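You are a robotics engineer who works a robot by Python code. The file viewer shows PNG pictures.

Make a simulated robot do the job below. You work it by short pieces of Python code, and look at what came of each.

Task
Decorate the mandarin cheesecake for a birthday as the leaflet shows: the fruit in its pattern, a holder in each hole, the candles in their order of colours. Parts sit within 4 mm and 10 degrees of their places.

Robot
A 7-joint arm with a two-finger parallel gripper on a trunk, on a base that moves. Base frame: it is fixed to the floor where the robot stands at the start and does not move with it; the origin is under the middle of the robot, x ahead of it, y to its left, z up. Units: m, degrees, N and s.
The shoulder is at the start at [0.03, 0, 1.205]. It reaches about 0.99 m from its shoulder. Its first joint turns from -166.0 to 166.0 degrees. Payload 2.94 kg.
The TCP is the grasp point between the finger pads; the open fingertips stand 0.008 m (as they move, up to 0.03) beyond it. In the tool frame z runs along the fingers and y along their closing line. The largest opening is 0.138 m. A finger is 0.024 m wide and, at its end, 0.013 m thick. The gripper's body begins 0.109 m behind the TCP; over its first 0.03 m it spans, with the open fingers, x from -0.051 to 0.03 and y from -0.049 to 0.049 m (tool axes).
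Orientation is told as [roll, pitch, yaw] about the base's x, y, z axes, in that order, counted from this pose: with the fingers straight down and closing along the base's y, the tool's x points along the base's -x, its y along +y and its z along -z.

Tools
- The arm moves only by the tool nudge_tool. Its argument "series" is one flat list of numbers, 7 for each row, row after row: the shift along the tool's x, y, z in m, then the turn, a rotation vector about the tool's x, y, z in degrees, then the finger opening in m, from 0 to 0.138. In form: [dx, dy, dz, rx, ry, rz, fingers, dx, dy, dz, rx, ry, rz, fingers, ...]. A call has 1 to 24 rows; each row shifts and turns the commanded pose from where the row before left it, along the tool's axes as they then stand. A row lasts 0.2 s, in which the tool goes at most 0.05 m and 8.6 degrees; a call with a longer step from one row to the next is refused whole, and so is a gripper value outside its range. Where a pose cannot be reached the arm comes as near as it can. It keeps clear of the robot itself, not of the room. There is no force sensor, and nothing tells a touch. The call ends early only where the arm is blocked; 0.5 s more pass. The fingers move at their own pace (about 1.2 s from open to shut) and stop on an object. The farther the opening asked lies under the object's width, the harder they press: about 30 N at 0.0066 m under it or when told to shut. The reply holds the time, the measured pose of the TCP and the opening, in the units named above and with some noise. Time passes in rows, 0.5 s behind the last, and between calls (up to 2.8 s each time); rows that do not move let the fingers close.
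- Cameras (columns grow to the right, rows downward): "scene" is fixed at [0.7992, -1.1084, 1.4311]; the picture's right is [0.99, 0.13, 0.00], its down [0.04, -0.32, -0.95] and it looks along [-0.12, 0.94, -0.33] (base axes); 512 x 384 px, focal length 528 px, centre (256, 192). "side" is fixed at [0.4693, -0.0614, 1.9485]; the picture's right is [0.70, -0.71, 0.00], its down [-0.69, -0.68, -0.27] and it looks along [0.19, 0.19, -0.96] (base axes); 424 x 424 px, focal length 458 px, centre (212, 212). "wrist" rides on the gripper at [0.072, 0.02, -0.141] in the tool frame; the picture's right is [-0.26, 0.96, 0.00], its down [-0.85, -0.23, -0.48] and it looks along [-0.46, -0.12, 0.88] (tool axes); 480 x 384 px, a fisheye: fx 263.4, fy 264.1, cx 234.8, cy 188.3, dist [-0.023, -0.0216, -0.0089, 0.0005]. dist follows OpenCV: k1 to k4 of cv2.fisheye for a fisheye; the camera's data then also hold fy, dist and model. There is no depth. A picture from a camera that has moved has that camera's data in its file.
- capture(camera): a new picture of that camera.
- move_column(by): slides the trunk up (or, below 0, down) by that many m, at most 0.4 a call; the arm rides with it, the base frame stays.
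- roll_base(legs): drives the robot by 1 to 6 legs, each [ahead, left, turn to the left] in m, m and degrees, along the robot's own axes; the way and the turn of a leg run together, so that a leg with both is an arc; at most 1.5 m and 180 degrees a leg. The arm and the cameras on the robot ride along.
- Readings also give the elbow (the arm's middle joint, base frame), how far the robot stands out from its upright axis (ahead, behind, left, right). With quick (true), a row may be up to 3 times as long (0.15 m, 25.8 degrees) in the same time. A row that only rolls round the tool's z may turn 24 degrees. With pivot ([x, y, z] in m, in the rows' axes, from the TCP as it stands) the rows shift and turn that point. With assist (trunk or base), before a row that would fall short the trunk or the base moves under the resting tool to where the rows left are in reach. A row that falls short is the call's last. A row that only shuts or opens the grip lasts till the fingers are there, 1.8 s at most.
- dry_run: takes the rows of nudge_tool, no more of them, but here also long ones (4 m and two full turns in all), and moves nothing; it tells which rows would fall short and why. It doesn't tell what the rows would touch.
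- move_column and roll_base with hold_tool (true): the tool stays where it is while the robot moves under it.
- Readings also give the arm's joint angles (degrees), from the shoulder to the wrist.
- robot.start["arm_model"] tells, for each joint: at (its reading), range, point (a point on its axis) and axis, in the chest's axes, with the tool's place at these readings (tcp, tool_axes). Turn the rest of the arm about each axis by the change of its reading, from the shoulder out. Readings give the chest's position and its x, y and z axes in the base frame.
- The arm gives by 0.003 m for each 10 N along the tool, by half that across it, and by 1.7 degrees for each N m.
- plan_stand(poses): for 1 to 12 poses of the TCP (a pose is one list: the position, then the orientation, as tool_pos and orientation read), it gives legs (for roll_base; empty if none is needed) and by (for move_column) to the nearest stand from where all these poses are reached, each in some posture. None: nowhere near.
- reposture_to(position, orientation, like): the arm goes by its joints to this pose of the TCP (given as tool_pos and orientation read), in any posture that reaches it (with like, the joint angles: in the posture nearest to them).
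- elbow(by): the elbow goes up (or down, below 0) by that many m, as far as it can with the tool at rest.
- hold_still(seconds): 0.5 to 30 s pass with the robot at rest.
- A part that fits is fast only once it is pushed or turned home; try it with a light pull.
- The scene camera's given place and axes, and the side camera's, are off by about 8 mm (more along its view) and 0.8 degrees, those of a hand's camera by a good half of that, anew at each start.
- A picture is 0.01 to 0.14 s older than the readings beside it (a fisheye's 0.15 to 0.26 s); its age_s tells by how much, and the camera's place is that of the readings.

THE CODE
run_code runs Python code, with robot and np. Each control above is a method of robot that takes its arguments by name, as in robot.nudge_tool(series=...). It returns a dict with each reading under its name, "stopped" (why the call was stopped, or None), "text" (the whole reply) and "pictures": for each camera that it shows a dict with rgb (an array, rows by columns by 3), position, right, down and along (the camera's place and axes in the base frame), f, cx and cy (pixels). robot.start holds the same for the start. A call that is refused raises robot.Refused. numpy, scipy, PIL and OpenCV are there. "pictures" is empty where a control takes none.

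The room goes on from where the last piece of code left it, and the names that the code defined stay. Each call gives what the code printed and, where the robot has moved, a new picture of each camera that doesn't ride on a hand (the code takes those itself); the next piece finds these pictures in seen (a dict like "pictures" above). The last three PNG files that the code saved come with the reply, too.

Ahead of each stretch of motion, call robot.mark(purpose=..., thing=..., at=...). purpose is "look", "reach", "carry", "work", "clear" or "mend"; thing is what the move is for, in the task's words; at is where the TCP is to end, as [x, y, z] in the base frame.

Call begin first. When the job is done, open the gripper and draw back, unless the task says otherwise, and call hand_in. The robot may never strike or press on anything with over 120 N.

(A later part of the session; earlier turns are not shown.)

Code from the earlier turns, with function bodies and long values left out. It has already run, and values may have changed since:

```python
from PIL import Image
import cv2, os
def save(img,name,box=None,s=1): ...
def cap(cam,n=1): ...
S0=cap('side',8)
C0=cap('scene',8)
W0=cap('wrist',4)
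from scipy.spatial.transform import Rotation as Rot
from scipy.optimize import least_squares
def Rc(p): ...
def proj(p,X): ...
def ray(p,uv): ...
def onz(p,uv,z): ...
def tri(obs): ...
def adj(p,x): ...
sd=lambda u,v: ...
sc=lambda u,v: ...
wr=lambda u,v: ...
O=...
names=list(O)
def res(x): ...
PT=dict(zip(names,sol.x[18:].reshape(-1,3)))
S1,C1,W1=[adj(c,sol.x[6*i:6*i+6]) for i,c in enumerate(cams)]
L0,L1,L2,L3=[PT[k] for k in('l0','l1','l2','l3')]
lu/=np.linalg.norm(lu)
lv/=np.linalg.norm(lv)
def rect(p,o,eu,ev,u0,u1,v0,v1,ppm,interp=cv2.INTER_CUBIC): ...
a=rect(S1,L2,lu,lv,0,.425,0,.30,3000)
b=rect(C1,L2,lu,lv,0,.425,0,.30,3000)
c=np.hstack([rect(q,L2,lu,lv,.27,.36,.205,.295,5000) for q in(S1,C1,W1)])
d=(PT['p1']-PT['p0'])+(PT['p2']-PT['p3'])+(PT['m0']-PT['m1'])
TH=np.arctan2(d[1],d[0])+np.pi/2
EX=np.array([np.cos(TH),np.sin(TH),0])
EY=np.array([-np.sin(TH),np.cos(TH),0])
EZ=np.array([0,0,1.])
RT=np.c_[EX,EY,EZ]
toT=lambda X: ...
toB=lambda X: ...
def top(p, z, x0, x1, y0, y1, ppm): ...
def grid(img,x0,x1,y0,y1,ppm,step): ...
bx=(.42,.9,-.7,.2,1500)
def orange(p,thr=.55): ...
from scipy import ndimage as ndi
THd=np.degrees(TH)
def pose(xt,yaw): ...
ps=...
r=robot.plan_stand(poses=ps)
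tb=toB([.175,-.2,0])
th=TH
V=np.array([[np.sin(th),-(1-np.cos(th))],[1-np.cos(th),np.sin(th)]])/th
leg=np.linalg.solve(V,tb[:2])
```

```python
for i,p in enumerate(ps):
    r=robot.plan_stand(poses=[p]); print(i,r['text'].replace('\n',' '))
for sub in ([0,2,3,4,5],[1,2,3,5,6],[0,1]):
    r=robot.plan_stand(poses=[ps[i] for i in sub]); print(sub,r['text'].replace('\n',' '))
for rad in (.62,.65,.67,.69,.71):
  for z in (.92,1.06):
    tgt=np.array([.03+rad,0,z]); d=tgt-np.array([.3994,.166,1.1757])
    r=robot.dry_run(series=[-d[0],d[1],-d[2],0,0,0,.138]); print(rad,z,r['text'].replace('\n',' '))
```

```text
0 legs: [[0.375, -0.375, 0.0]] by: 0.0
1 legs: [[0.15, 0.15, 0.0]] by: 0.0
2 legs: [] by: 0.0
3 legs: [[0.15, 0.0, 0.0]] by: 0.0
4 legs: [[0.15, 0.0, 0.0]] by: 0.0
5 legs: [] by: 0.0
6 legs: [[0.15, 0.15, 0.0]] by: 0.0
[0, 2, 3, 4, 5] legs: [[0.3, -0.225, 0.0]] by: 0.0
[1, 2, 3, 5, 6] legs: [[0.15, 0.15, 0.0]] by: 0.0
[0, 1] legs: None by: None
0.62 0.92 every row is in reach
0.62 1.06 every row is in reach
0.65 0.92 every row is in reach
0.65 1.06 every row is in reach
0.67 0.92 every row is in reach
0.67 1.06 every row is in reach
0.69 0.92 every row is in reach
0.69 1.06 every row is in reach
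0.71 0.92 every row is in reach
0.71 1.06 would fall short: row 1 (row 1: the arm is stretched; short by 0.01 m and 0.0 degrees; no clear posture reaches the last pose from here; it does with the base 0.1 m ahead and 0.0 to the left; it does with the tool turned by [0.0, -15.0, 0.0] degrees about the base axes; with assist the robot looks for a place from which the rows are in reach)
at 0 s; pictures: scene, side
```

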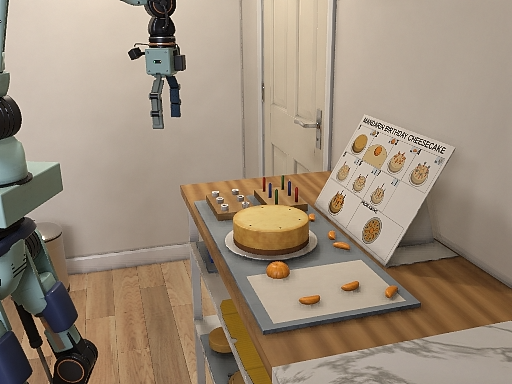

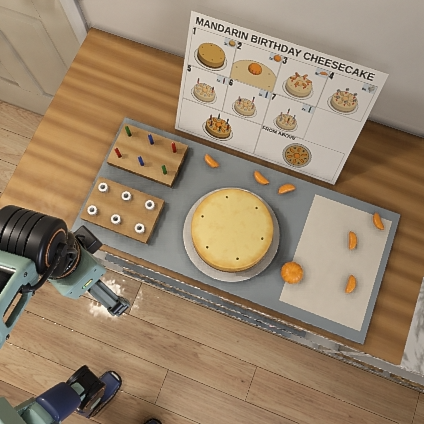

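```python
tb=toB([.178,-.195,0]); leg=np.linalg.solve(V,tb[:2])
robot.mark(purpose='reach',thing='the half mandarin',at=list(map(float,toB([.577,-.029,1.177]))))
r=robot.roll_base(legs=[[float(leg[0]),float(leg[1]),float(THd)]]); print(r['text'])
print(toT(r['tool_pos']),toT(r['chest position']))
W2=cap('wrist',4); save(W2['rgb'],'a.png',None,2.5); print({k:v for k,v in W2.items() if k!='rgb'})
```

```text
time_s: 2.2
tool_pos: [0.5439, 0.2008, 1.1759]
orientation: [0.0, 0.0, 22.6]
gripper_width: 0.1381
joint angles: [9.8, 7.3, 36.8, 108.1, -4.8, 66.1, 28.8]
elbow: [0.3358, -0.0593, 1.5578]
trunk travel left (down, up): [-0.425, 0.029]
robot x, y, heading: [0.2418, -0.1058, 22.8]
stands out: [0.451, 0.283, 0.283, 0.283]
chest position: [0.2403, -0.107, 1.2053]
chest axes: [[0.9224, 0.3862, -0.0002], [-0.3862, 0.9224, 0.0001], [0.0002, 0.0, 1.0]]
[ 0.5788 -0.0344  1.1759] [ 0.1771 -0.1945  1.2053]
{'position': array([0.4702, 0.1908, 1.3176]), 'right': array([-0.1315,  0.9913,  0.0017]), 'down': array([0.8714, 0.1148, 0.4769]), 'along': array([ 0.4726,  0.0642, -0.8789]), 'f': 263.4, 'cx': 234.8, 'cy': 188.3, 'fy': 264.1, 'dist': array([-0.023 , -0.0216, -0.0089,  0.0005]), 'model': 'fisheye', 'age_s': 0.243, 'r': {'stopped': None, 'text': 'taken', 'taken': ''}}
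at 2 s; pictures: scene, side, a.png
```

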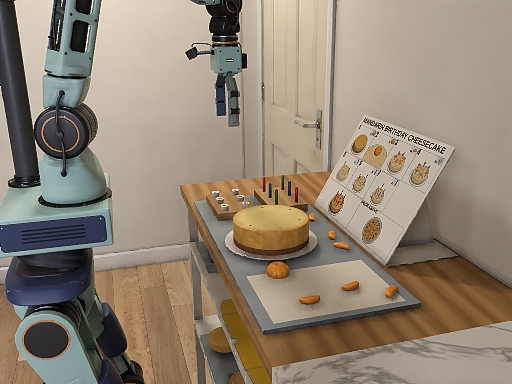

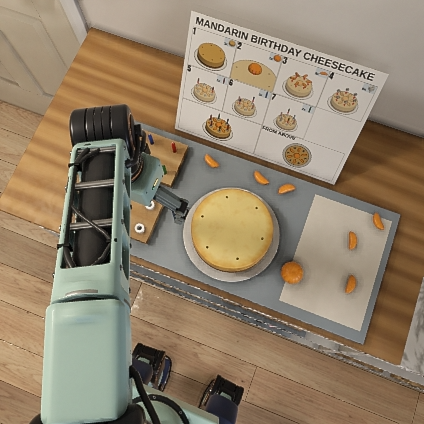

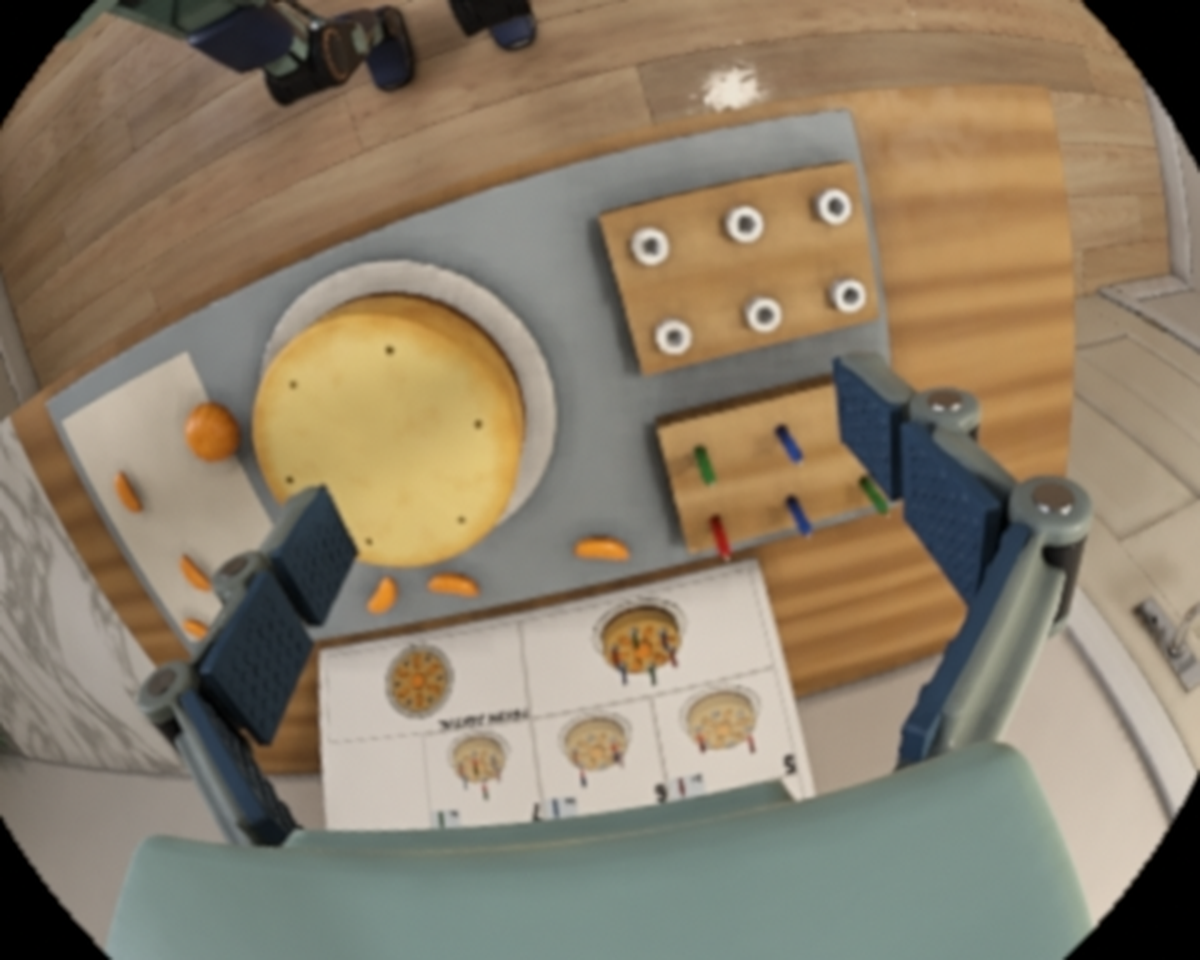

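```python
def cap(cam,n=1):
    ims=[];ps=[];Rs=[]
    for i in range(n):
        r=robot.capture(camera=cam); p=r['pictures'][cam]
        ims.append(np.asarray(p['rgb']).astype(float)); ps.append(p['position']); Rs.append(Rc(p))
    p=dict(p); p['rgb']=np.mean(ims,0); p['position']=np.mean(ps,0)
    R=Rot.from_matrix(np.array(Rs)); Rm=R.mean(); p['right'],p['down'],p['along']=Rm.as_matrix().T
    p['sd']=(np.std(ps,0),np.degrees((R*Rm.inv()).as_rotvec().std(0)))
    return p
import time
t=time.time(); W2=cap('wrist',12); print(time.time()-t,W2['position'],W2['sd'])
S2=cap('side',4); C2=cap('scene',4)
save(W2['rgb'],'a.png',(90,180,170,270),10)
save(W2['rgb'],'b.png',(320,125,400,215),10)
save(C2['rgb'],'c.png',(190,40,270,135),10)
r2=r
```

```text
4.4193854331970215 [0.4702 0.1908 1.3176] (array([0., 0., 0.]), array([0., 0., 0.]))
at 2 s; pictures: a.png, b.png, c.png
```

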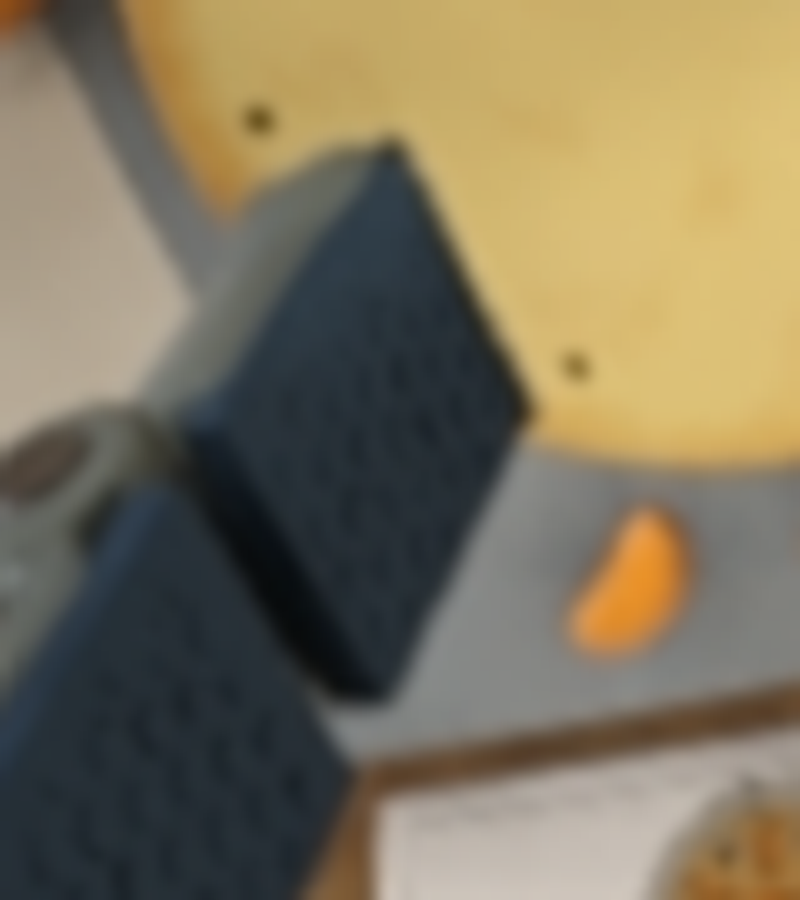

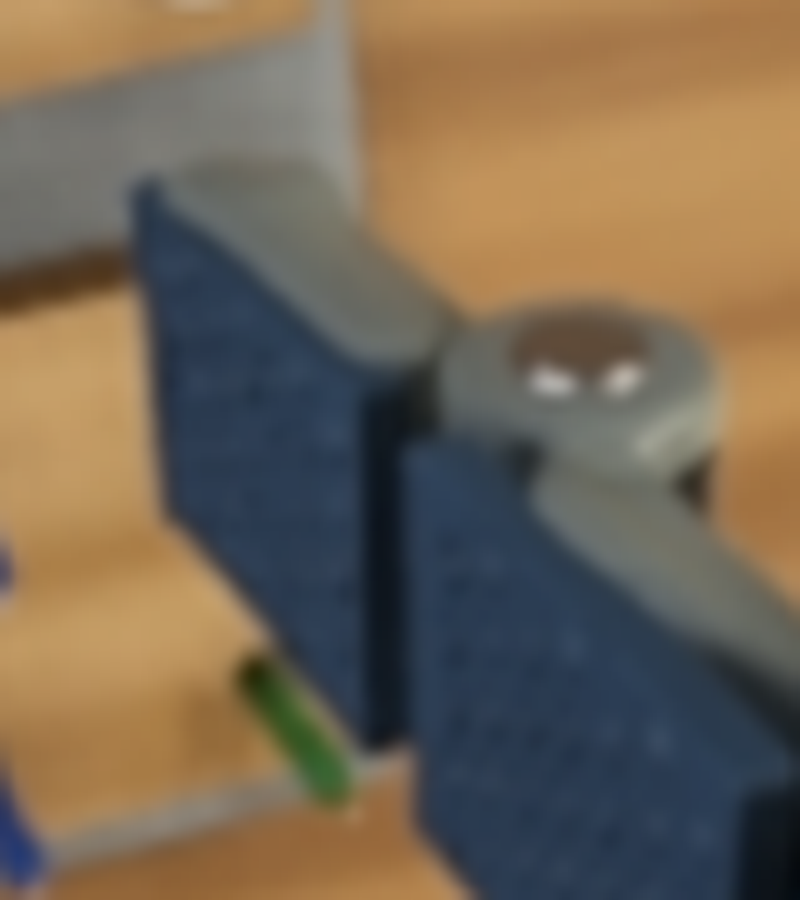

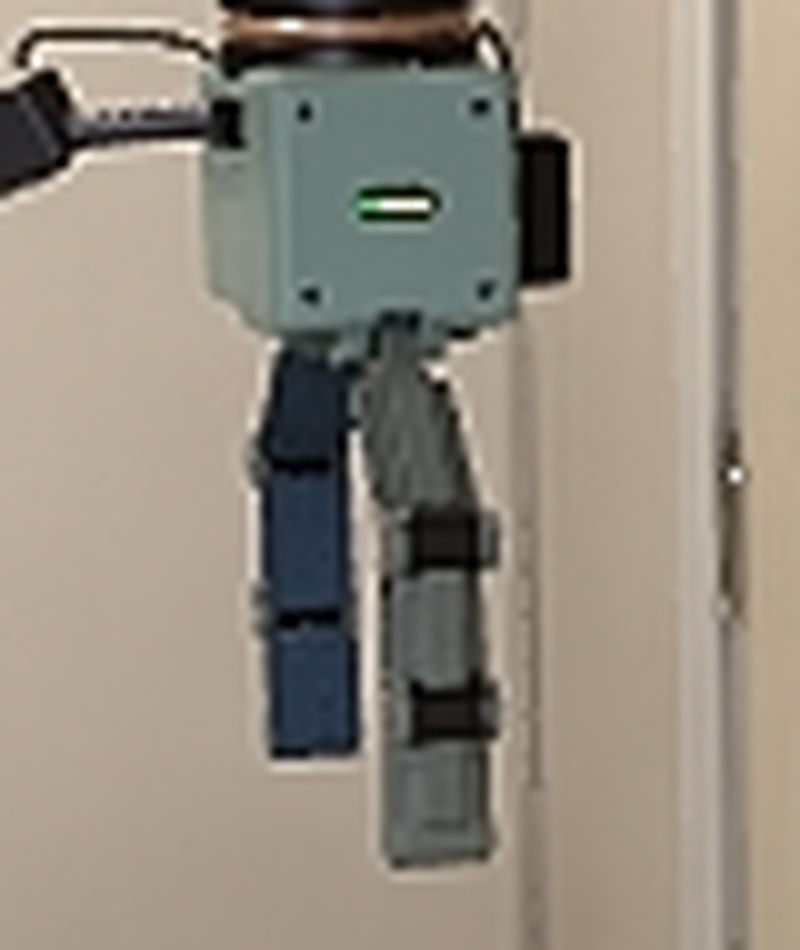

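```python
D0=np.diag([-1.,1,-1])
def Rtool(o): return Rot.from_euler('xyz',o,degrees=True).as_matrix()@D0
def Ryaw(y): return Rtool([0,0,y+THd])
PAIRS=[(robot.start,W0),(r2,W2)]
def mount():
    ts=[];Rs=[]
    for r,w in PAIRS:
        R=Rtool(r['orientation']); ts.append((w['position']-r['tool_pos'])@R); Rs.append(R.T@Rc(w))
    return np.array(ts),Rot.from_matrix(np.array(Rs))
ts,Rs=mount(); MT=ts.mean(0); MR=Rs.mean().as_matrix(); print(ts,MR.T)
def toolof(w):
    R=Rc(w)@MR.T; return w['position']-R@MT,R
def yawof(R):
    a=np.degrees(np.arctan2(-R[1,0],-R[0,0]))-THd; return (a+180)%360-180
ST={'p':np.array(r2['tool_pos']),'R':Rtool(r2['orientation']),'g':.138}
LOG=[]
def plan(wps,yaw=None,grip=None,grip_at=0.,v=.045,blend=.04,yspan=(0,1),ta=1.5,tb=2.,start=None,Rend=None):
    st=start or ST
    pts=[st['p']]+[toB(w) for w in wps]
    dense=[pts[0]]
    def line(a,b):
        n=max(2,int(np.linalg.norm(b-a)/.001)); dense.extend(list(a+(b-a)*np.linspace(0,1,n+1)[1:,None]))
    for i in range(1,len(pts)-1):
        a,b,c=pts[i-1],pts[i],pts[i+1]; la=np.linalg.norm(b-a); lc=np.linalg.norm(c-b)
        bl=blend[i-1] if hasattr(blend,'__len__') else blend
        ra=min(bl,la*(.95 if i==1 else .5)); rc=min(bl,lc*(.95 if i==len(pts)-2 else .5))
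        p0=b+(a-b)/la*ra; p2=b+(c-b)/lc*rc; line(dense[-1],p0)
        t=np.linspace(0,1,40)[1:,None]; dense.extend(list((1-t)**2*p0+2*t*(1-t)*b+t*t*p2))
    line(dense[-1],pts[-1]); dense=np.array(dense)
    ds=np.linalg.norm(np.diff(dense,axis=0),axis=1); s=np.r_[0,np.cumsum(ds)]; 
    u=s/s[-1] if s[-1]>1e-6 else np.linspace(0,1,len(s))
    y0=yawof(st['R']); y1=y0 if yaw is None else yaw
    f=np.clip((u-yspan[0])/(yspan[1]-yspan[0]),0,1)
    tilt0=Rot.from_matrix(st['R']@Ryaw(y0).T).as_rotvec()
    tilt1=np.zeros(3) if Rend is None else Rend
    if yaw is None and Rend is None: tilt1=tilt0
    dang=np.hypot(abs(y1-y0),np.degrees(np.linalg.norm(tilt1-tilt0)))
    dt=np.maximum(np.maximum(ds/v,np.diff(f)*dang/8.2),1e-9); tau=np.r_[0,np.cumsum(dt)]
    N=max(1,int(np.ceil(tau[-1]+(ta+tb)/2-.05)))
    while True:
        tt=np.linspace(0,N,N*50+1); vv=np.minimum(1,np.minimum(tt/max(ta,1e-3),(N-tt)/max(tb,1e-3))); cs=np.r_[0,np.cumsum((vv[1:]+vv[:-1])/2)]; cs=cs[::50]/cs[-1]*tau[-1]
        if np.diff(cs).max()<=1.03: break
        N+=1
    rows=[]; p=st['p'].copy(); R=st['R'].copy(); g=st['g']
    for k in range(1,N+1):
        q=np.array([np.interp(cs[k],tau,dense[:,j]) for j in range(3)]); fk=np.interp(cs[k],tau,f); uk=np.interp(cs[k-1],tau,u)
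        Rn=Rot.from_rotvec(tilt0+(tilt1-tilt0)*fk).as_matrix()@Ryaw(y0+(y1-y0)*fk)
        if grip is not None and (uk>=grip_at or k==N): g=grip
        rows.append(list(R.T@(q-p))+list(np.degrees(Rot.from_matrix(R.T@Rn).as_rotvec()))+[g]); p=q;R=Rn
    return rows,{'p':p,'R':R,'g':g}
def griprow(g,start=None):
    st=dict(start or ST); st['g']=g; return [[0,0,0,0,0,0,g]],st
def run(rows,end,check=True,verbose=True):
    assert len(rows)<=24,len(rows)
    ser=[float(x) for r in rows for x in r]
    if check:
        d=robot.dry_run(series=ser)
        if 'every row is in reach' not in d['text']: raise RuntimeError(d['text'])
    r=robot.nudge_tool(series=ser); LOG.append(r)
    ST['g']=end['g']; ST['cmd']=end
    ST['p']=np.array(r['tool_pos']); ST['R']=Rtool(r['orientation'])
    if verbose: print('t',r['time_s'],'rows',len(rows),'at',toT(ST['p']),'yaw %.1f'%yawof(ST['R']),'rp',r['orientation'][:2],'err mm',(toT(ST['p']-end['p'])*1e3).round(1),'w',r['gripper_width'],'J',r['joint angles'],'STOP' if r['stopped'] else '',r['stopped'] or '')
    if r['stopped']: print(r['text'])
    return r
def mark(purpose,thing,at): robot.mark(purpose=purpose,thing=thing,at=[float(x) for x in toB(at)])
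WS={'w0':W0,'w2':W2}
def look(name,n=4):
    w=cap('wrist',n); w['g']=LOG[-1]['gripper_width']; WS[name]=w; PAIRS.append((LOG[-1],w))
    p,R=toolof(w); print(name,'cam-derived tool',toT(p),'yaw %.2f'%yawof(R),'z axis',toT(R[:,2]))
    return w
# first estimate of the hand-eye error from the fingertips
p,R=toolof(W2)
for c,uv in [((.012,-.069,.008),(129.6,193.6)),((-.012,-.069,.008),(143.8,221.2)),((.012,.069,.008),(333,143.3)),((-.012,.069,.008),(336.3,176.5))]:
    print(proj(W2,p+R@np.array(c)),uv)
rows,e=plan([[.607,-.359,1.06],[.609,-.359,.985]],yaw=0,grip=.066,blend=.07)
print(len(rows)); 
mark('reach','the half mandarin',[.609,-.359,.985])
r=run(rows,e); w=look('w3'); save(w['rgb'],'a.png',None,2.5)
```

```text
[[ 0.0715  0.0191 -0.1414]
 [ 0.0719  0.0191 -0.1417]] [[-0.2606  0.9655 -0.0024]
 [-0.8488 -0.2303 -0.4758]
 [-0.46   -0.1219  0.8795]]
[[132.3985 187.9765]] (129.6, 193.6)
[[146.3294 216.4125]] (143.8, 221.2)
[[336.4954 136.8282]] (333, 143.3)
[[339.9813 170.6929]] (336.3, 176.5)
11
t 4.9 rows 11 at [ 0.6093 -0.3619  0.9852] yaw 0.1 rp [0.0, -0.3] err mm [ 0.3 -2.9  0.2] w 0.0657 J [35.4, 27.5, 16.2, 115.4, -11.8, 38.5, -12.8]  
w3 cam-derived tool [ 0.6079 -0.3623  0.9854] yaw 0.16 z axis [ 0.0032 -0.0021 -1.    ]
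at 5 s; pictures: scene, side, a.png
```

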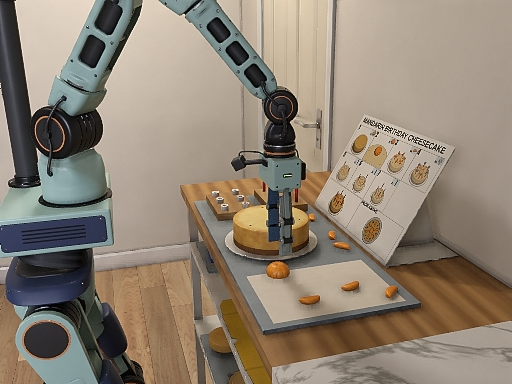

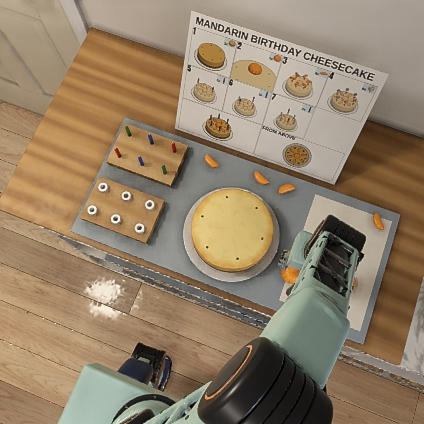

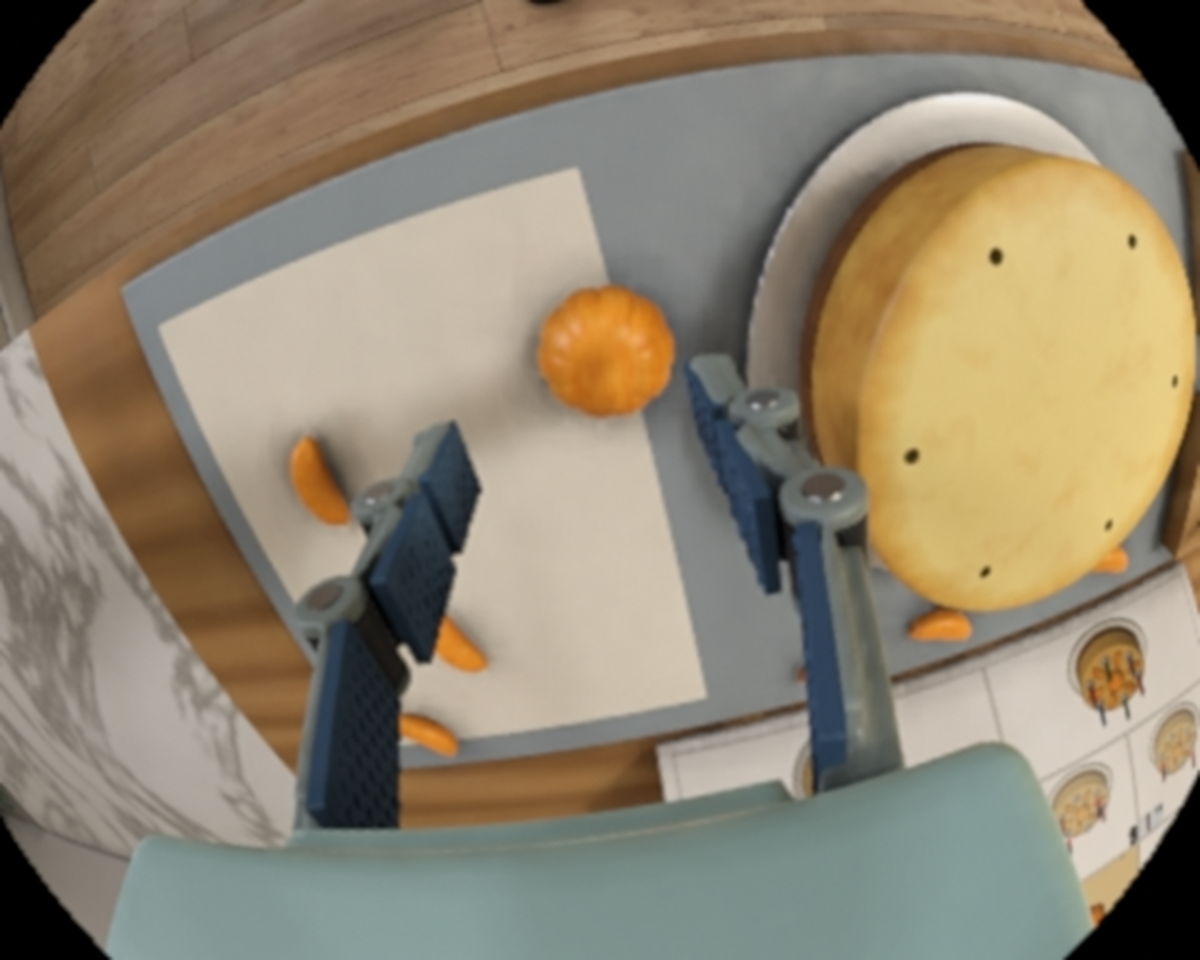

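```python
w=WS['w3']
save(w['rgb'],'a.png',(150,155,210,225),12)
save(w['rgb'],'b.png',(262,130,322,200),12)
C3=cap('scene',4); save(C3['rgb'],'c.png',(250,190,330,290),10)
def darkc(p,uv,rad=3.5):
    a=p['rgb'][...,:2].mean(2); uv=np.array(uv,float)
    for it in range(4):
        R=int(rad+3); u0,v0=int(uv[0]),int(uv[1]); 
        if u0-R<0 or v0-R<0 or u0+R>=a.shape[1] or v0+R>=a.shape[0]: return None
        V_,U_=np.mgrid[v0-R:v0+R+1,u0-R:u0+R+1]; pa=a[V_,U_]; rr=np.hypot(U_+.5-uv[0],V_+.5-uv[1])
        ring=(rr>rad)&(rr<rad+2); A=np.c_[np.ones(ring.sum()),U_[ring]-u0,V_[ring]-v0]; c=np.linalg.lstsq(A,pa[ring],rcond=None)[0]
        d=(c[0]+c[1]*(U_-u0)+c[2]*(V_-v0)-pa); d=np.maximum(d-.15*d[rr<=rad].max(),0)*(rr<=rad)
        if d.sum()<=0: return None
        uv=np.array([((U_+.5)*d).sum(),((V_+.5)*d).sum()])/d.sum()
    return uv
OBS=[]  # (picture, point, uv, sigma)
for n in names:
    for cn,o in zip(['side','scene','w0'],O[n]):
        if o is not None: OBS.append([cn,n,np.array(o),.6])
for n,o in {'h0':(461,520),'h1':(369,541),'h2':(290,480),'h3':(294,385),'h4':(389,350),'h5':(478,424),'A':(848,295),'B':(764,314),'C':(673,337),'D':(833,206),'E':(744,224),'F':(650,246),'p3':(188,352),'p2':(62,421),'m0':(47,402),'m1':(850,110),'l0':(757,561),'l1':(319,647)}.items(): OBS.append(['w2',n,np.array(o)/2.5,.6])
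for n,o in {'h0':(1108,525),'h1':(985,572),'h2':(911,456),'h3':(996,256),'h4':(1132,241),'h5':(1175,381),'p3':(578,167),'p2':(158,326),'p0':(706,697),'m0':(122,290),'l1':(656,744),'l0':(1185,563)}.items(): OBS.append(['w3',n,np.array(o)/2.5,.6])
FIX={'side':S0,'scene':C0}
def pic(n): return FIX[n] if n in FIX else WS[n]
for o in OBS:
    if o[1][0]=='h':
        q=darkc(pic(o[0]),o[2],4.5 if o[0]=='w3' else 3 if o[0][0]=='w' else 2); print(o[0],o[1],o[2],q); o[2]=q; o[3]=.25 if o[0][0]=='w' else .4
```

```text
side h0 [226.8571 197.1429] [226.9177 197.0795]
scene h0 [289.8 209.4] [289.7742 209.5   ]
w0 h0 [262.  270.8] [262.1453 270.5468]
side h1 [256.5714 208.    ] [256.5987 208.051 ]
scene h1 [299.6 219.4] [299.6333 219.5   ]
w0 h1 [233.6 285.2] [233.8398 285.2383]
side h2 [262.2857 238.5714] [262.2104 238.6932]
scene h2 [280.2 227.6] [280.2388 227.7062]
w0 h2 [201.6 276.8] [201.6113 276.9033]
side h3 [237.4286 258.5714] [237.551  258.8176]
scene h3 [250.4 225.4] [250.4353 225.5   ]
w0 h3 [192.8 251.6] [192.7197 251.6629]
side h4 [207.1429 247.1429] [207.1809 247.2169]
w0 h4 [222.  233.2] [221.824 233.48 ]
side h5 [202.5714 216.2857] [202.5396 216.3914]
scene h5 [262.4 207.4] [262.327 207.5  ]
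w0 h5 [258.8 244.4] [258.6105 244.4776]
w2 h0 [184.4 208. ] [184.625  208.0222]
w2 h1 [147.6 216.4] [147.6571 216.6486]
w2 h2 [116. 192.] [115.9641 192.0211]
w2 h3 [117.6 154. ] [117.3474 153.9479]
w2 h4 [155.6 140. ] [155.9285 140.1746]
w2 h5 [191.2 169.6] [191.3258 169.7698]
w3 h0 [443.2 210. ] [443.5278 210.1335]
w3 h1 [394.  228.8] [394.1903 228.8349]
w3 h2 [364.4 182.4] [364.8071 182.5713]
w3 h3 [398.4 102.4] [398.4323 102.6798]
w3 h4 [452.8  96.4] [452.9002  96.6239]
w3 h5 [470.  152.4] [469.9444 152.5476]
at 5 s; pictures: a.png, b.png, c.png
```

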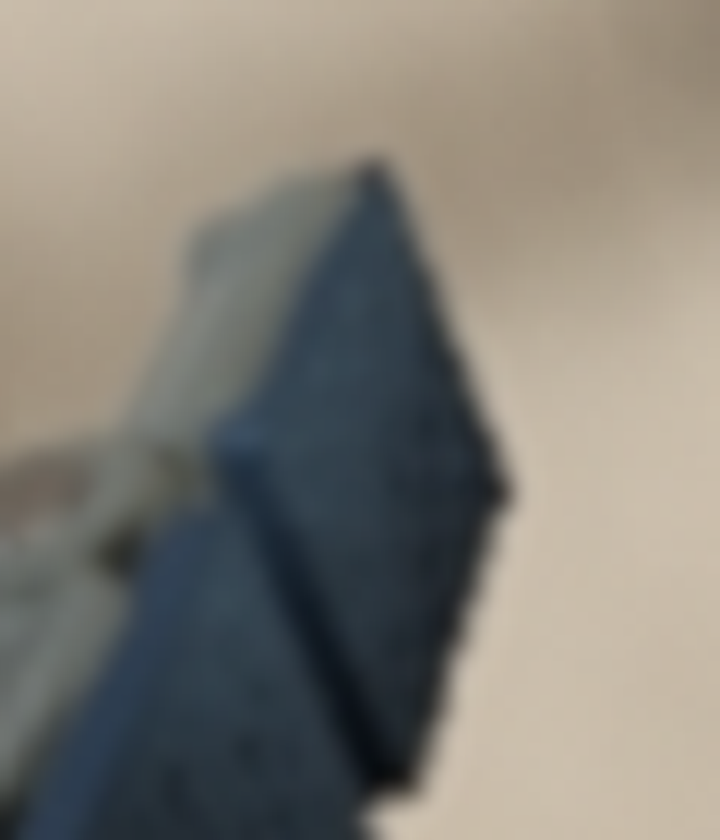

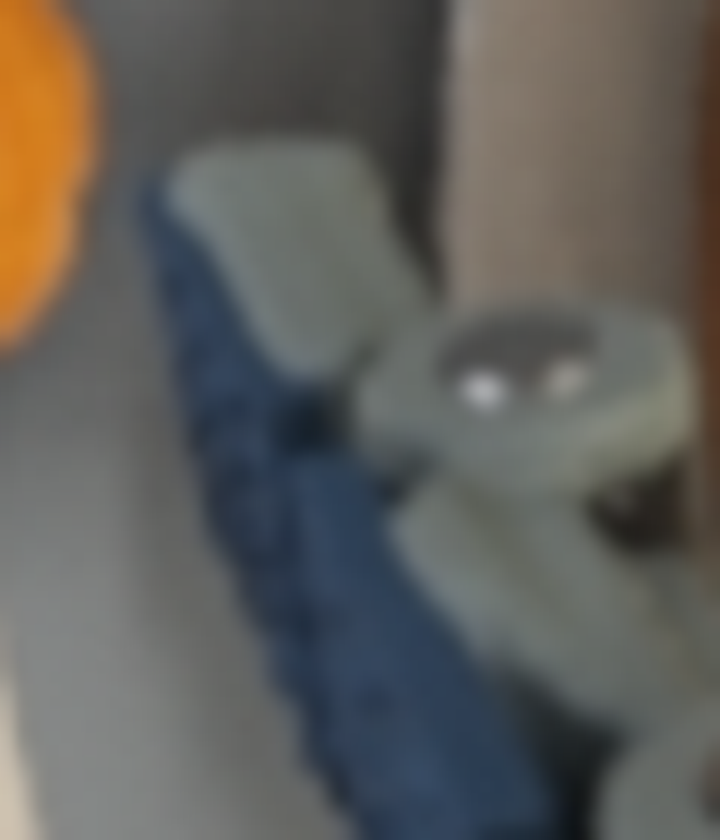

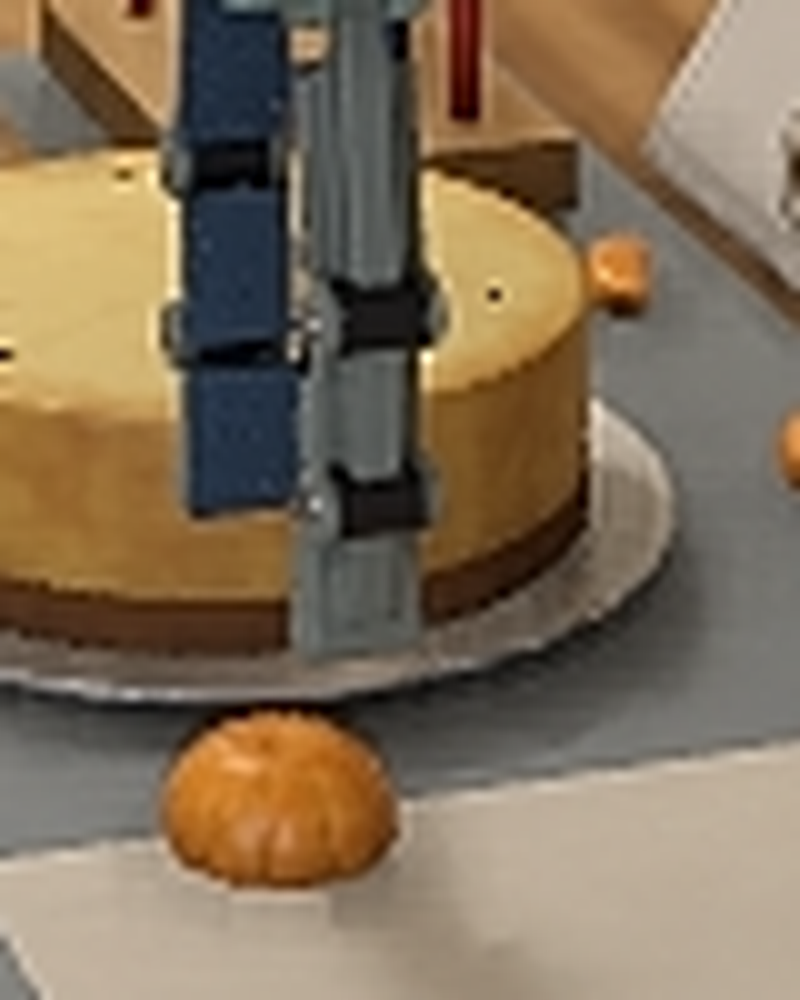

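```python
# finger observations: (camera, wrist-picture-name giving the pose, sx, sy, outer, uv, sigma)
FOB=[('w','w2',1,-1,0,(129.6,193.6),.5),('w','w2',-1,-1,0,(143.8,221.2),.5),('w','w2',1,1,0,(333,143.3),.5),('w','w2',-1,1,0,(336.3,176.5),.5),
('w','w3',1,-1,0,(181.7,167.8),.5),('w','w3',-1,-1,0,(193,196),.5),('w','w3',1,1,0,(273.3,144.8),.5),
('scene','w3',1,1,0,(268.8,241.8),.6),('scene','w3',1,-1,1,(280.5,255.9),.6),('scene','w3',-1,-1,1,(291.8,255.2),.6),
('scene','w0',1,1,0,(171.25,116.9),.6),('scene','w0',-1,1,0,(180.6,116.9),.6),('scene','w0',1,-1,1,(153.1,128.7),.6),('scene','w0',-1,-1,1,(163.7,128.7),.6),
('scene','w2',1,1,0,(217,115.6),.6),('scene','w2',-1,1,0,(225.8,115.4),.6),('scene','w2',1,-1,1,(229,126.6),.6),('scene','w2',-1,-1,1,(239.3,126.2),.6)]
WS['w0']['g']=.1381; WS['w2']['g']=.1381
RD={'w0':robot.start,'w2':r2,'w3':LOG[-1]}
def tipz(g,fp=None):
    L,w0,zm=(FP if fp is None else fp)[:3]; return zm-L+np.sqrt(L*L-((g-w0)/2)**2)
FP=np.array([.07,.036,.03,.012]); CAL={'side':np.zeros(6),'scene':np.zeros(6),'he':np.zeros(6)}; DP={}
def camfrom(p,R,he,w):
    q=dict(w); q['position']=p+R@(MT+he[:3]); q['right'],q['down'],q['along']=(R@Rot.from_rotvec(he[3:]).as_matrix()@MR).T; return q
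def truepose(n,dp=None):
    p,R=toolof(WS[n]); dp=DP.get(n,np.zeros(6)) if dp is None else dp
    return p+dp[:3],Rot.from_rotvec(dp[3:]).as_matrix()@R
def wcam(n): return camfrom(*truepose(n),CAL['he'],WS[n])
GROUPS=[['h0','h1','h2','h3','h4','h5'],list('ABCDEF'),['p0','p1','p2','p3','m0','m1']]
def BA(sp=.0005,sr=.12,verbose=True):
    global FP,S1,C1
    wn=[n for n in WS if any(o[0]==n for o in OBS) or any(f[1]==n for f in FOB)]
    pn=sorted(set(o[1] for o in OBS)); pi={n:i for i,n in enumerate(pn)}
    by={}
    for o in OBS: by.setdefault(o[0],[]).append(o)
    by={k:(np.array([pi[o[1]] for o in v]),np.array([o[2] for o in v]),np.array([o[3] for o in v])) for k,v in by.items()}
    base={n:toolof(WS[n]) for n in wn}
    x0=np.r_[CAL['side'],CAL['scene'],CAL['he'],FP,np.ravel([DP.get(n,np.zeros(6)) for n in wn]),np.ravel([PT[n] for n in pn])]
    def f(x,parts=False):
        cs={'side':adj(S0,x[:6]),'scene':adj(C0,x[6:12])}; he=x[12:18]; fp=x[18:22]; dp=x[22:22+6*len(wn)].reshape(-1,6); X=x[22+6*len(wn):].reshape(-1,3); tp={}
        for i,n in enumerate(wn):
            tp[n]=(base[n][0]+dp[i,:3],Rot.from_rotvec(dp[i,3:]).as_matrix()@base[n][1]); cs[n]=camfrom(*tp[n],he,WS[n])
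        out={}
        for k,(ix,uv,sg) in by.items(): out[k]=((proj(cs[k],X[ix])-uv)/sg[:,None]).ravel()
        fr=[]
        for c,n,sx,sy,ou,uv,sg in FOB:
            g=WS[n]['g']; q=tp[n][0]+tp[n][1]@np.array([sx*fp[3],sy*(g/2+ou*.013),tipz(g,fp)])
            fr+=list((proj(cs[n] if c=='w' else cs[c],q)[0]-uv)/sg)
        out['fing']=np.array(fr)
        pr=[x[0:3]/.006,x[3:6]/.0105,x[6:9]/.006,x[9:12]/.0105,he[:3]/.0035,he[3:]/.006,[(fp[0]-.07)/.02,(fp[1]-.036)/.03,(fp[2]-.03)/.0007,(tipz(.138,fp)-.008)/.0005,(fp[3]-.012)/.0005]]
        out['prior']=np.concatenate(pr)
        out['pose']=np.r_[(dp[:,:3]/sp).ravel(),(dp[:,3:]/np.radians(sr)).ravel()]
        gs=[]
        for g in GROUPS:
            z=np.array([X[pi[n],2] for n in g if n in pi]); gs+=list((z-z.mean())/.0003)
        out['g']=np.array(gs)
        return out if parts else np.concatenate(list(out.values()))
    s=least_squares(f,x0,loss='soft_l1',f_scale=1.5,x_scale=.001); x=s.x
    CAL['side'],CAL['scene'],CAL['he']=x[:6],x[6:12],x[12:18]; FP=x[18:22]
    for i,n in enumerate(wn): DP[n]=x[22+6*i:28+6*i]
    for n,X in zip(pn,x[22+6*len(wn):].reshape(-1,3)): PT[n]=X
    S1,C1=adj(S0,CAL['side']),adj(C0,CAL['scene'])
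    k=np.array([1e3]*3+[57.3]*3)
    if verbose:
        print('cost',s.cost,{a:round(float(np.sqrt(np.mean(b**2))),2) for a,b in f(x,True).items()})
        for a in CAL: print(a,(CAL[a]*k).round(2))
        print('FP',FP,[round(tipz(g),4) for g in(.138,.066,.048,.03,.018,.007)])
        for n in wn: print(n,(DP[n]*k).round(2))
    return s
s=BA()
for n in ['h0','h1','h2','h3','h4','h5','A','F','p0','p1','p2','p3']: print(n,toT(PT[n]))
cov=np.linalg.inv(s.jac.T@s.jac); print(np.sqrt(np.diag(cov))[12:22])
```

```text
cost 27.42518198446057 {'side': 0.37, 'scene': 0.42, 'w0': 0.64, 'w2': 0.48, 'w3': 0.31, 'fing': 0.5, 'prior': 0.61, 'pose': 0.42, 'g': 0.18}
side [-0.99  4.91 -2.4   0.23  0.2   0.34]
scene [-3.08  4.83 -6.6   0.16  0.83  0.35]
he [ 3.75  2.64  0.8  -0.16 -0.18 -0.2 ]
FP [0.0691 0.0367 0.03   0.012 ] [np.float64(0.0079), np.float64(0.0284), np.float64(0.0298), np.float64(0.0299), np.float64(0.0294), np.float64(0.0284)]
w0 [ 0.58  0.    0.01 -0.04 -0.03 -0.03]
w2 [-0.33  0.07  0.25 -0.03  0.02  0.06]
w3 [-0.13 -0.13 -0.2   0.07  0.01  0.01]
h0 [ 0.7069 -0.1538  0.9538]
h1 [ 0.7064 -0.2252  0.9539]
h2 [ 0.6452 -0.2606  0.9539]
h3 [ 0.5837 -0.2252  0.9539]
h4 [ 0.5838 -0.1542  0.9537]
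h5 [ 0.6451 -0.1187  0.9538]
A [0.6339 0.1297 0.9219]
F [0.5743 0.01   0.9219]
p0 [ 0.8113 -0.3456  0.8872]
p1 [ 0.8124 -0.5353  0.8872]
p2 [ 0.5406 -0.5359  0.8873]
p3 [ 0.5407 -0.3449  0.8873]
[0.0004 0.0004 0.0006 0.0019 0.0022 0.0017 0.01   0.0097 0.0006 0.0001]
at 5 s; pictures: none, as the robot has not moved
```

```python
def samp(img,uv):
    uv=np.asarray(uv); return np.stack([ndi.map_coordinates(img[...,c],[uv[...,1]-.5,uv[...,0]-.5],order=1,mode='nearest') for c in range(3)],-1)
def orn(c): return (c[...,0]-c[...,2])/(c[...,0]+c[...,2]+10)
def outline(p,uv0,rmax,nang=48,feat=None,angs=None):
    out=[]
    for a in (np.linspace(0,2*np.pi,nang,endpoint=False) if angs is None else angs):
        rr=np.arange(0,rmax,.1); uv=np.array(uv0)+rr[:,None]*[np.cos(a),np.sin(a)]
        c=samp(p['rgb'],uv); f=(feat or (lambda c:c[:,0]-c[:,2]))(c); g=-ndi.gaussian_filter1d(f,6,order=1); i=np.argmax(g); out.append(uv[i])
    return np.array(out)
def draw(p,name,box,s,curves=(),pts=()):
    im=Image.fromarray(np.clip(p['rgb'],0,255).astype(np.uint8)).crop(box); im=np.array(im.resize((im.width*s,im.height*s),Image.BICUBIC))
    for c,col in curves:
        q=((np.asarray(c)-box[:2])*s*16).astype(np.int32); cv2.polylines(im,[q],False,col,1,cv2.LINE_AA,4)
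    for c,col in pts:
        for q in np.atleast_2d(c): cv2.circle(im,tuple(int(x) for x in (q-box[:2])*s),2,col,-1)
    if name: Image.fromarray(im).save(name)
    return im
def dome(c,r,h):
    a,b=np.meshgrid(np.linspace(0,2*np.pi,60),np.linspace(0,np.pi/2,14))
    return np.c_[(c[0]+r*np.cos(b)*np.cos(a)).ravel(),(c[1]+r*np.cos(b)*np.sin(a)).ravel(),(c[2]+h*np.sin(b)).ravel()]
def hull(uv):
    h=cv2.convexHull(uv.astype(np.float32))[:,0]; return np.r_[h,h[:1]]
def sdist(h,pts): return np.array([cv2.pointPolygonTest(h.astype(np.float32),(float(u),float(v)),True) for u,v in pts])
ZM=.8872; ZC=.9538
w3=wcam('w3'); views=[(w3,outline(w3,(242.5,140),33)),(C1,outline(C1,(278,270),15)),(S1,outline(S1,(292,272.5),14)),(wcam('w2'),outline(wcam('w2'),(85,173),14))]
def f(x): return np.concatenate([sdist(hull(proj(p,toB(dome([x[0],x[1],ZM],x[2],x[3])))),o) for p,o in views])
s=least_squares(f,[.609,-.353,.024,.026],loss='soft_l1',f_scale=.5,diff_step=None,x_scale=.001,jac=lambda x:np.array([(f(x+e)-f(x-e))/2e-4 for e in np.eye(4)*1e-4]).T); HM=s.x; print(HM,np.std(s.fun))
ims=[]
for (p,o),bx_,sc_ in zip(views[:2],[(205,105,280,180),(259,252,297,290)],[8,16]):
    ims.append(draw(p,None,bx_,sc_,[(hull(proj(p,toB(dome([HM[0],HM[1],ZM],HM[2],HM[3])))),(0,255,0))],[(o,(0,0,255))])[:600,:600])
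Image.fromarray(np.hstack(ims)).save('a.png')
```

```text
[ 0.6098 -0.3526  0.0248  0.0281] 0.546013005875452
at 5 s; pictures: a.png
```

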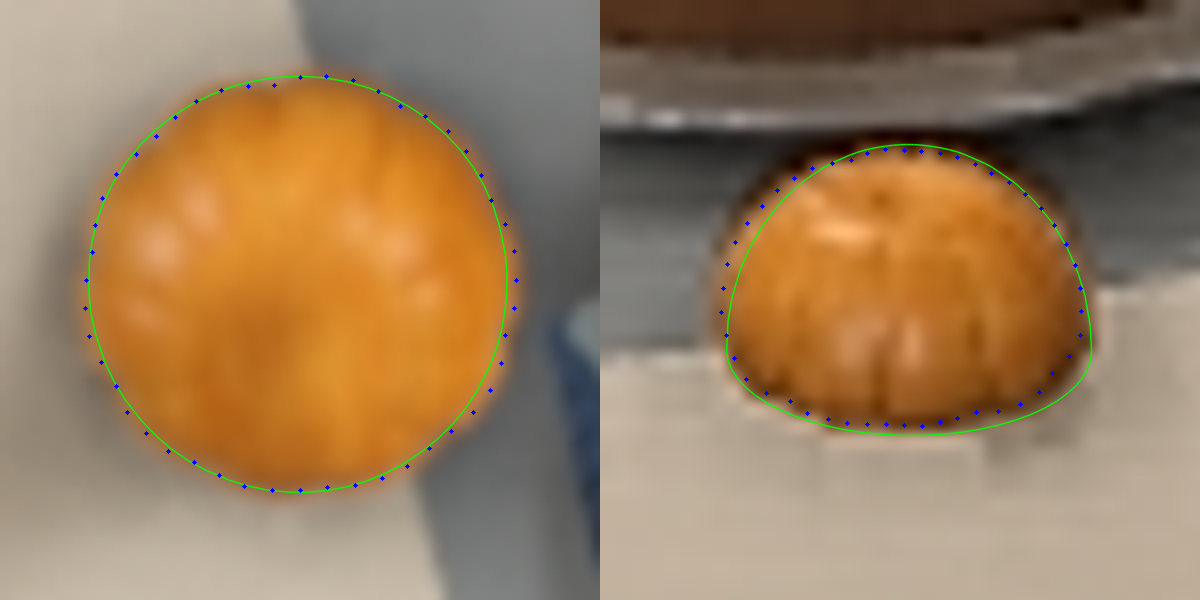

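```python
def setst(n): ST['p'],ST['R']=truepose(n)
setst('w3')
zg=ZM+.003+tipz(.048)
mark('reach','the half mandarin',[HM[0],HM[1],zg])
rows,e=plan([[HM[0],HM[1],.955],[HM[0],HM[1],zg]],yaw=0,v=.025,blend=.02)
r=run(rows,e); w=look('w4'); save(w['rgb'],'a.png',(120,80,360,300),4)
```

```text
t 6.2 rows 5 at [ 0.6105 -0.3488  0.918 ] yaw 0.1 rp [0.0, 0.1] err mm [ 0.7  3.8 -2. ] w 0.0657 J [30.8, 35.6, 12.8, 116.2, -15.1, 29.9, -8.3]  
w4 cam-derived tool [ 0.6088 -0.3505  0.9186] yaw 0.04 z axis [-0.0033 -0.0027 -1.    ]
at 6 s; pictures: scene, side, a.png
```

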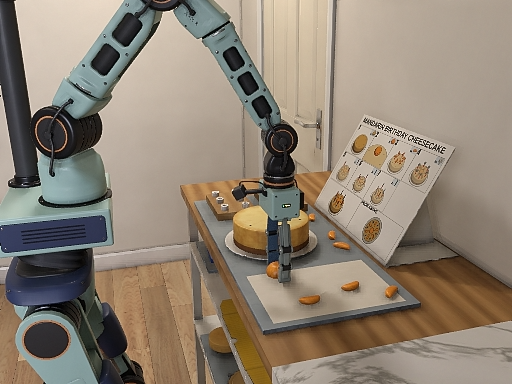

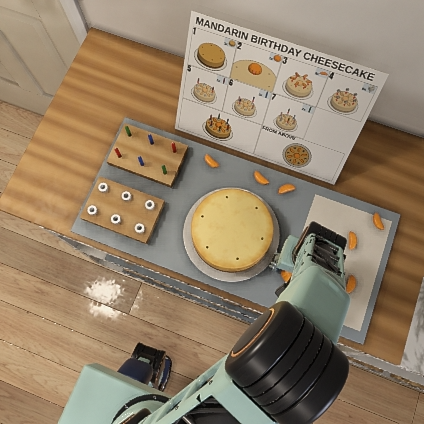

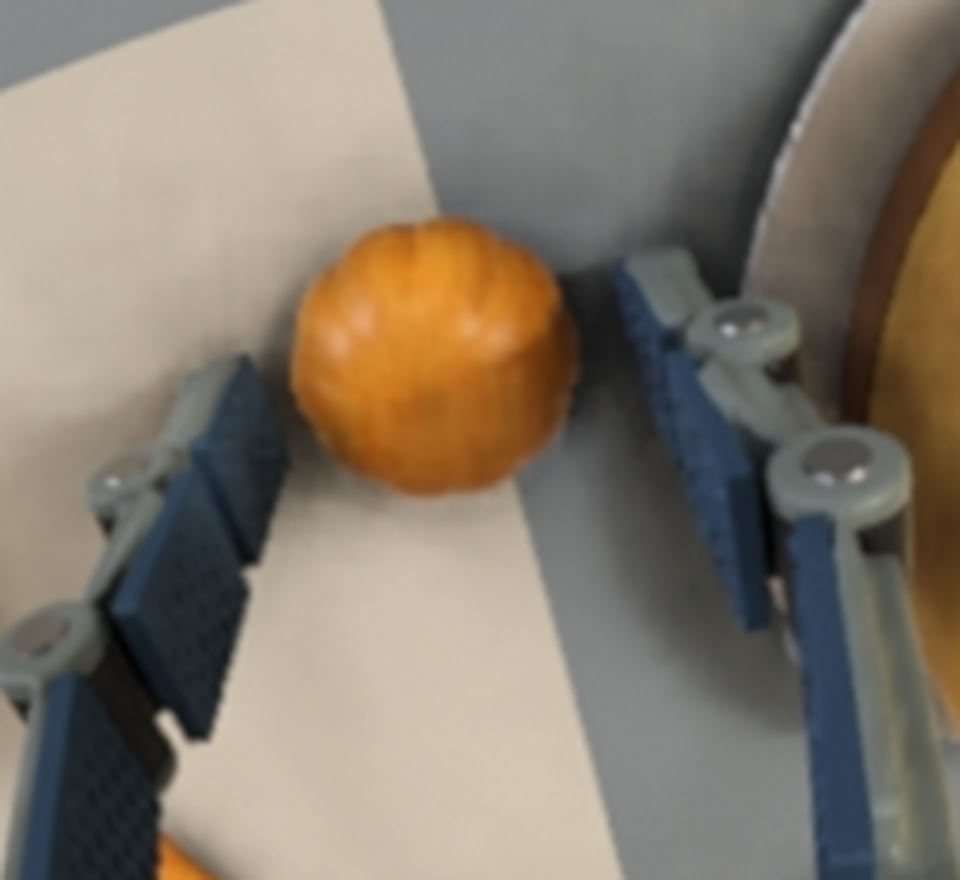

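```python
w=cap('wrist',1); print(toT(toolof(w)[0]), w['age_s'])
print(LOG[-1]['text']); print(LOG[-2]['text'])
AM=robot.start['arm_model']
def fk(r):
    q=np.radians(np.array(r['joint angles'])-AM['at']); p=np.array(AM['tcp']); R=np.array(AM['tool_axes']).T
    for i in range(6,-1,-1):
        a=np.array(AM['axis'][i]); Q=Rot.from_rotvec(a/np.linalg.norm(a)*q[i]).as_matrix(); o=np.array(AM['point'][i]); p=o+Q@(p-o); R=Q@R
    C=np.array(r['chest axes']).T
    return np.array(r['chest position'])+C@p,C@R
for r_ in [r2]+LOG: print(toT(fk(r_)[0]),toT(r_['tool_pos']))
def fitdome(views,z,x0):
    def f(x): return np.concatenate([sdist(hull(proj(p,toB(dome([x[0],x[1],z],HM[2],HM[3])))),o) for p,o in views])
    s=least_squares(f,x0,loss='soft_l1',f_scale=.5,x_scale=.001,jac=lambda x:np.array([(f(x+e)-f(x-e))/2e-4 for e in np.eye(2)*1e-4]).T); return s.x,np.std(s.fun)
w4=wcam('w4'); print(fitdome([(w4,outline(w4,(228.5,169),42))],ZM,HM[:2]))
```

```text
[ 0.6088 -0.3505  0.9186] 0.233
time_s: 6.2
tool_pos: [0.6992, -0.0744, 0.918]
orientation: [0.0, 0.1, 23.8]
gripper_width: 0.0657
joint angles: [30.8, 35.6, 12.8, 116.2, -15.1, 29.9, -8.3]
elbow: [0.5026, -0.1215, 1.4754]
joints allow a turn about the tool's z of: [250.0, -200.0]
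trunk travel left (down, up): [-0.425, 0.029]
robot x, y, heading: [0.2423, -0.1059, 22.8]
stands out: [0.487, 0.283, 0.283, 0.283]
chest position: [0.2399, -0.1072, 1.2052]
chest axes: [[0.9223, 0.3865, 0.0007], [-0.3865, 0.9223, -0.0002], [-0.0007, -0.0001, 1.0]]
time_s: 4.9
tool_pos: [0.7033, -0.0869, 0.9852]
orientation: [0.0, -0.3, 23.8]
gripper_width: 0.0657
joint angles: [35.4, 27.5, 16.2, 115.4, -11.8, 38.5, -12.8]
elbow: [0.4589, -0.1266, 1.5069]
joints allow a turn about the tool's z of: [250.0, -200.0]
trunk travel left (down, up): [-0.425, 0.029]
robot x, y, heading: [0.2423, -0.1059, 22.8]
stands out: [0.485, 0.283, 0.283, 0.283]
chest position: [0.2405, -0.1071, 1.205]
chest axes: [[0.9223, 0.3865, 0.0001], [-0.3865, 0.9223, 0.0], [-0.0001, 0.0, 1.0]]
[ 0.5794 -0.0355  1.1763] [ 0.5788 -0.0344  1.1759]
[ 0.6085 -0.363   0.9848] [ 0.6093 -0.3619  0.9852]
[ 0.6104 -0.3503  0.9194] [ 0.6105 -0.3488  0.918 ]
(array([ 0.6073, -0.352 ]), np.float64(0.989883641323366))
at 6 s; pictures: none, as the robot has not moved
```

```python
mark('reach','the half mandarin',[HM[0],HM[1],zg])
r=run(*griprow(.045)); w=look('w5'); save(w['rgb'],'a.png',(120,80,360,300),4)
```

```text
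t 7.3 rows 1 at [ 0.6103 -0.3496  0.9192] yaw 0.1 rp [0.0, 0.0] err mm [-0.2 -0.8  1.2] w 0.0497 J [30.9, 35.4, 12.9, 116.3, -15.0, 29.8, -8.4]  
w5 cam-derived tool [ 0.6104 -0.3505  0.9207] yaw 0.06 z axis [ 0.0009 -0.0029 -1.    ]
at 7 s; pictures: scene, side, a.png
```

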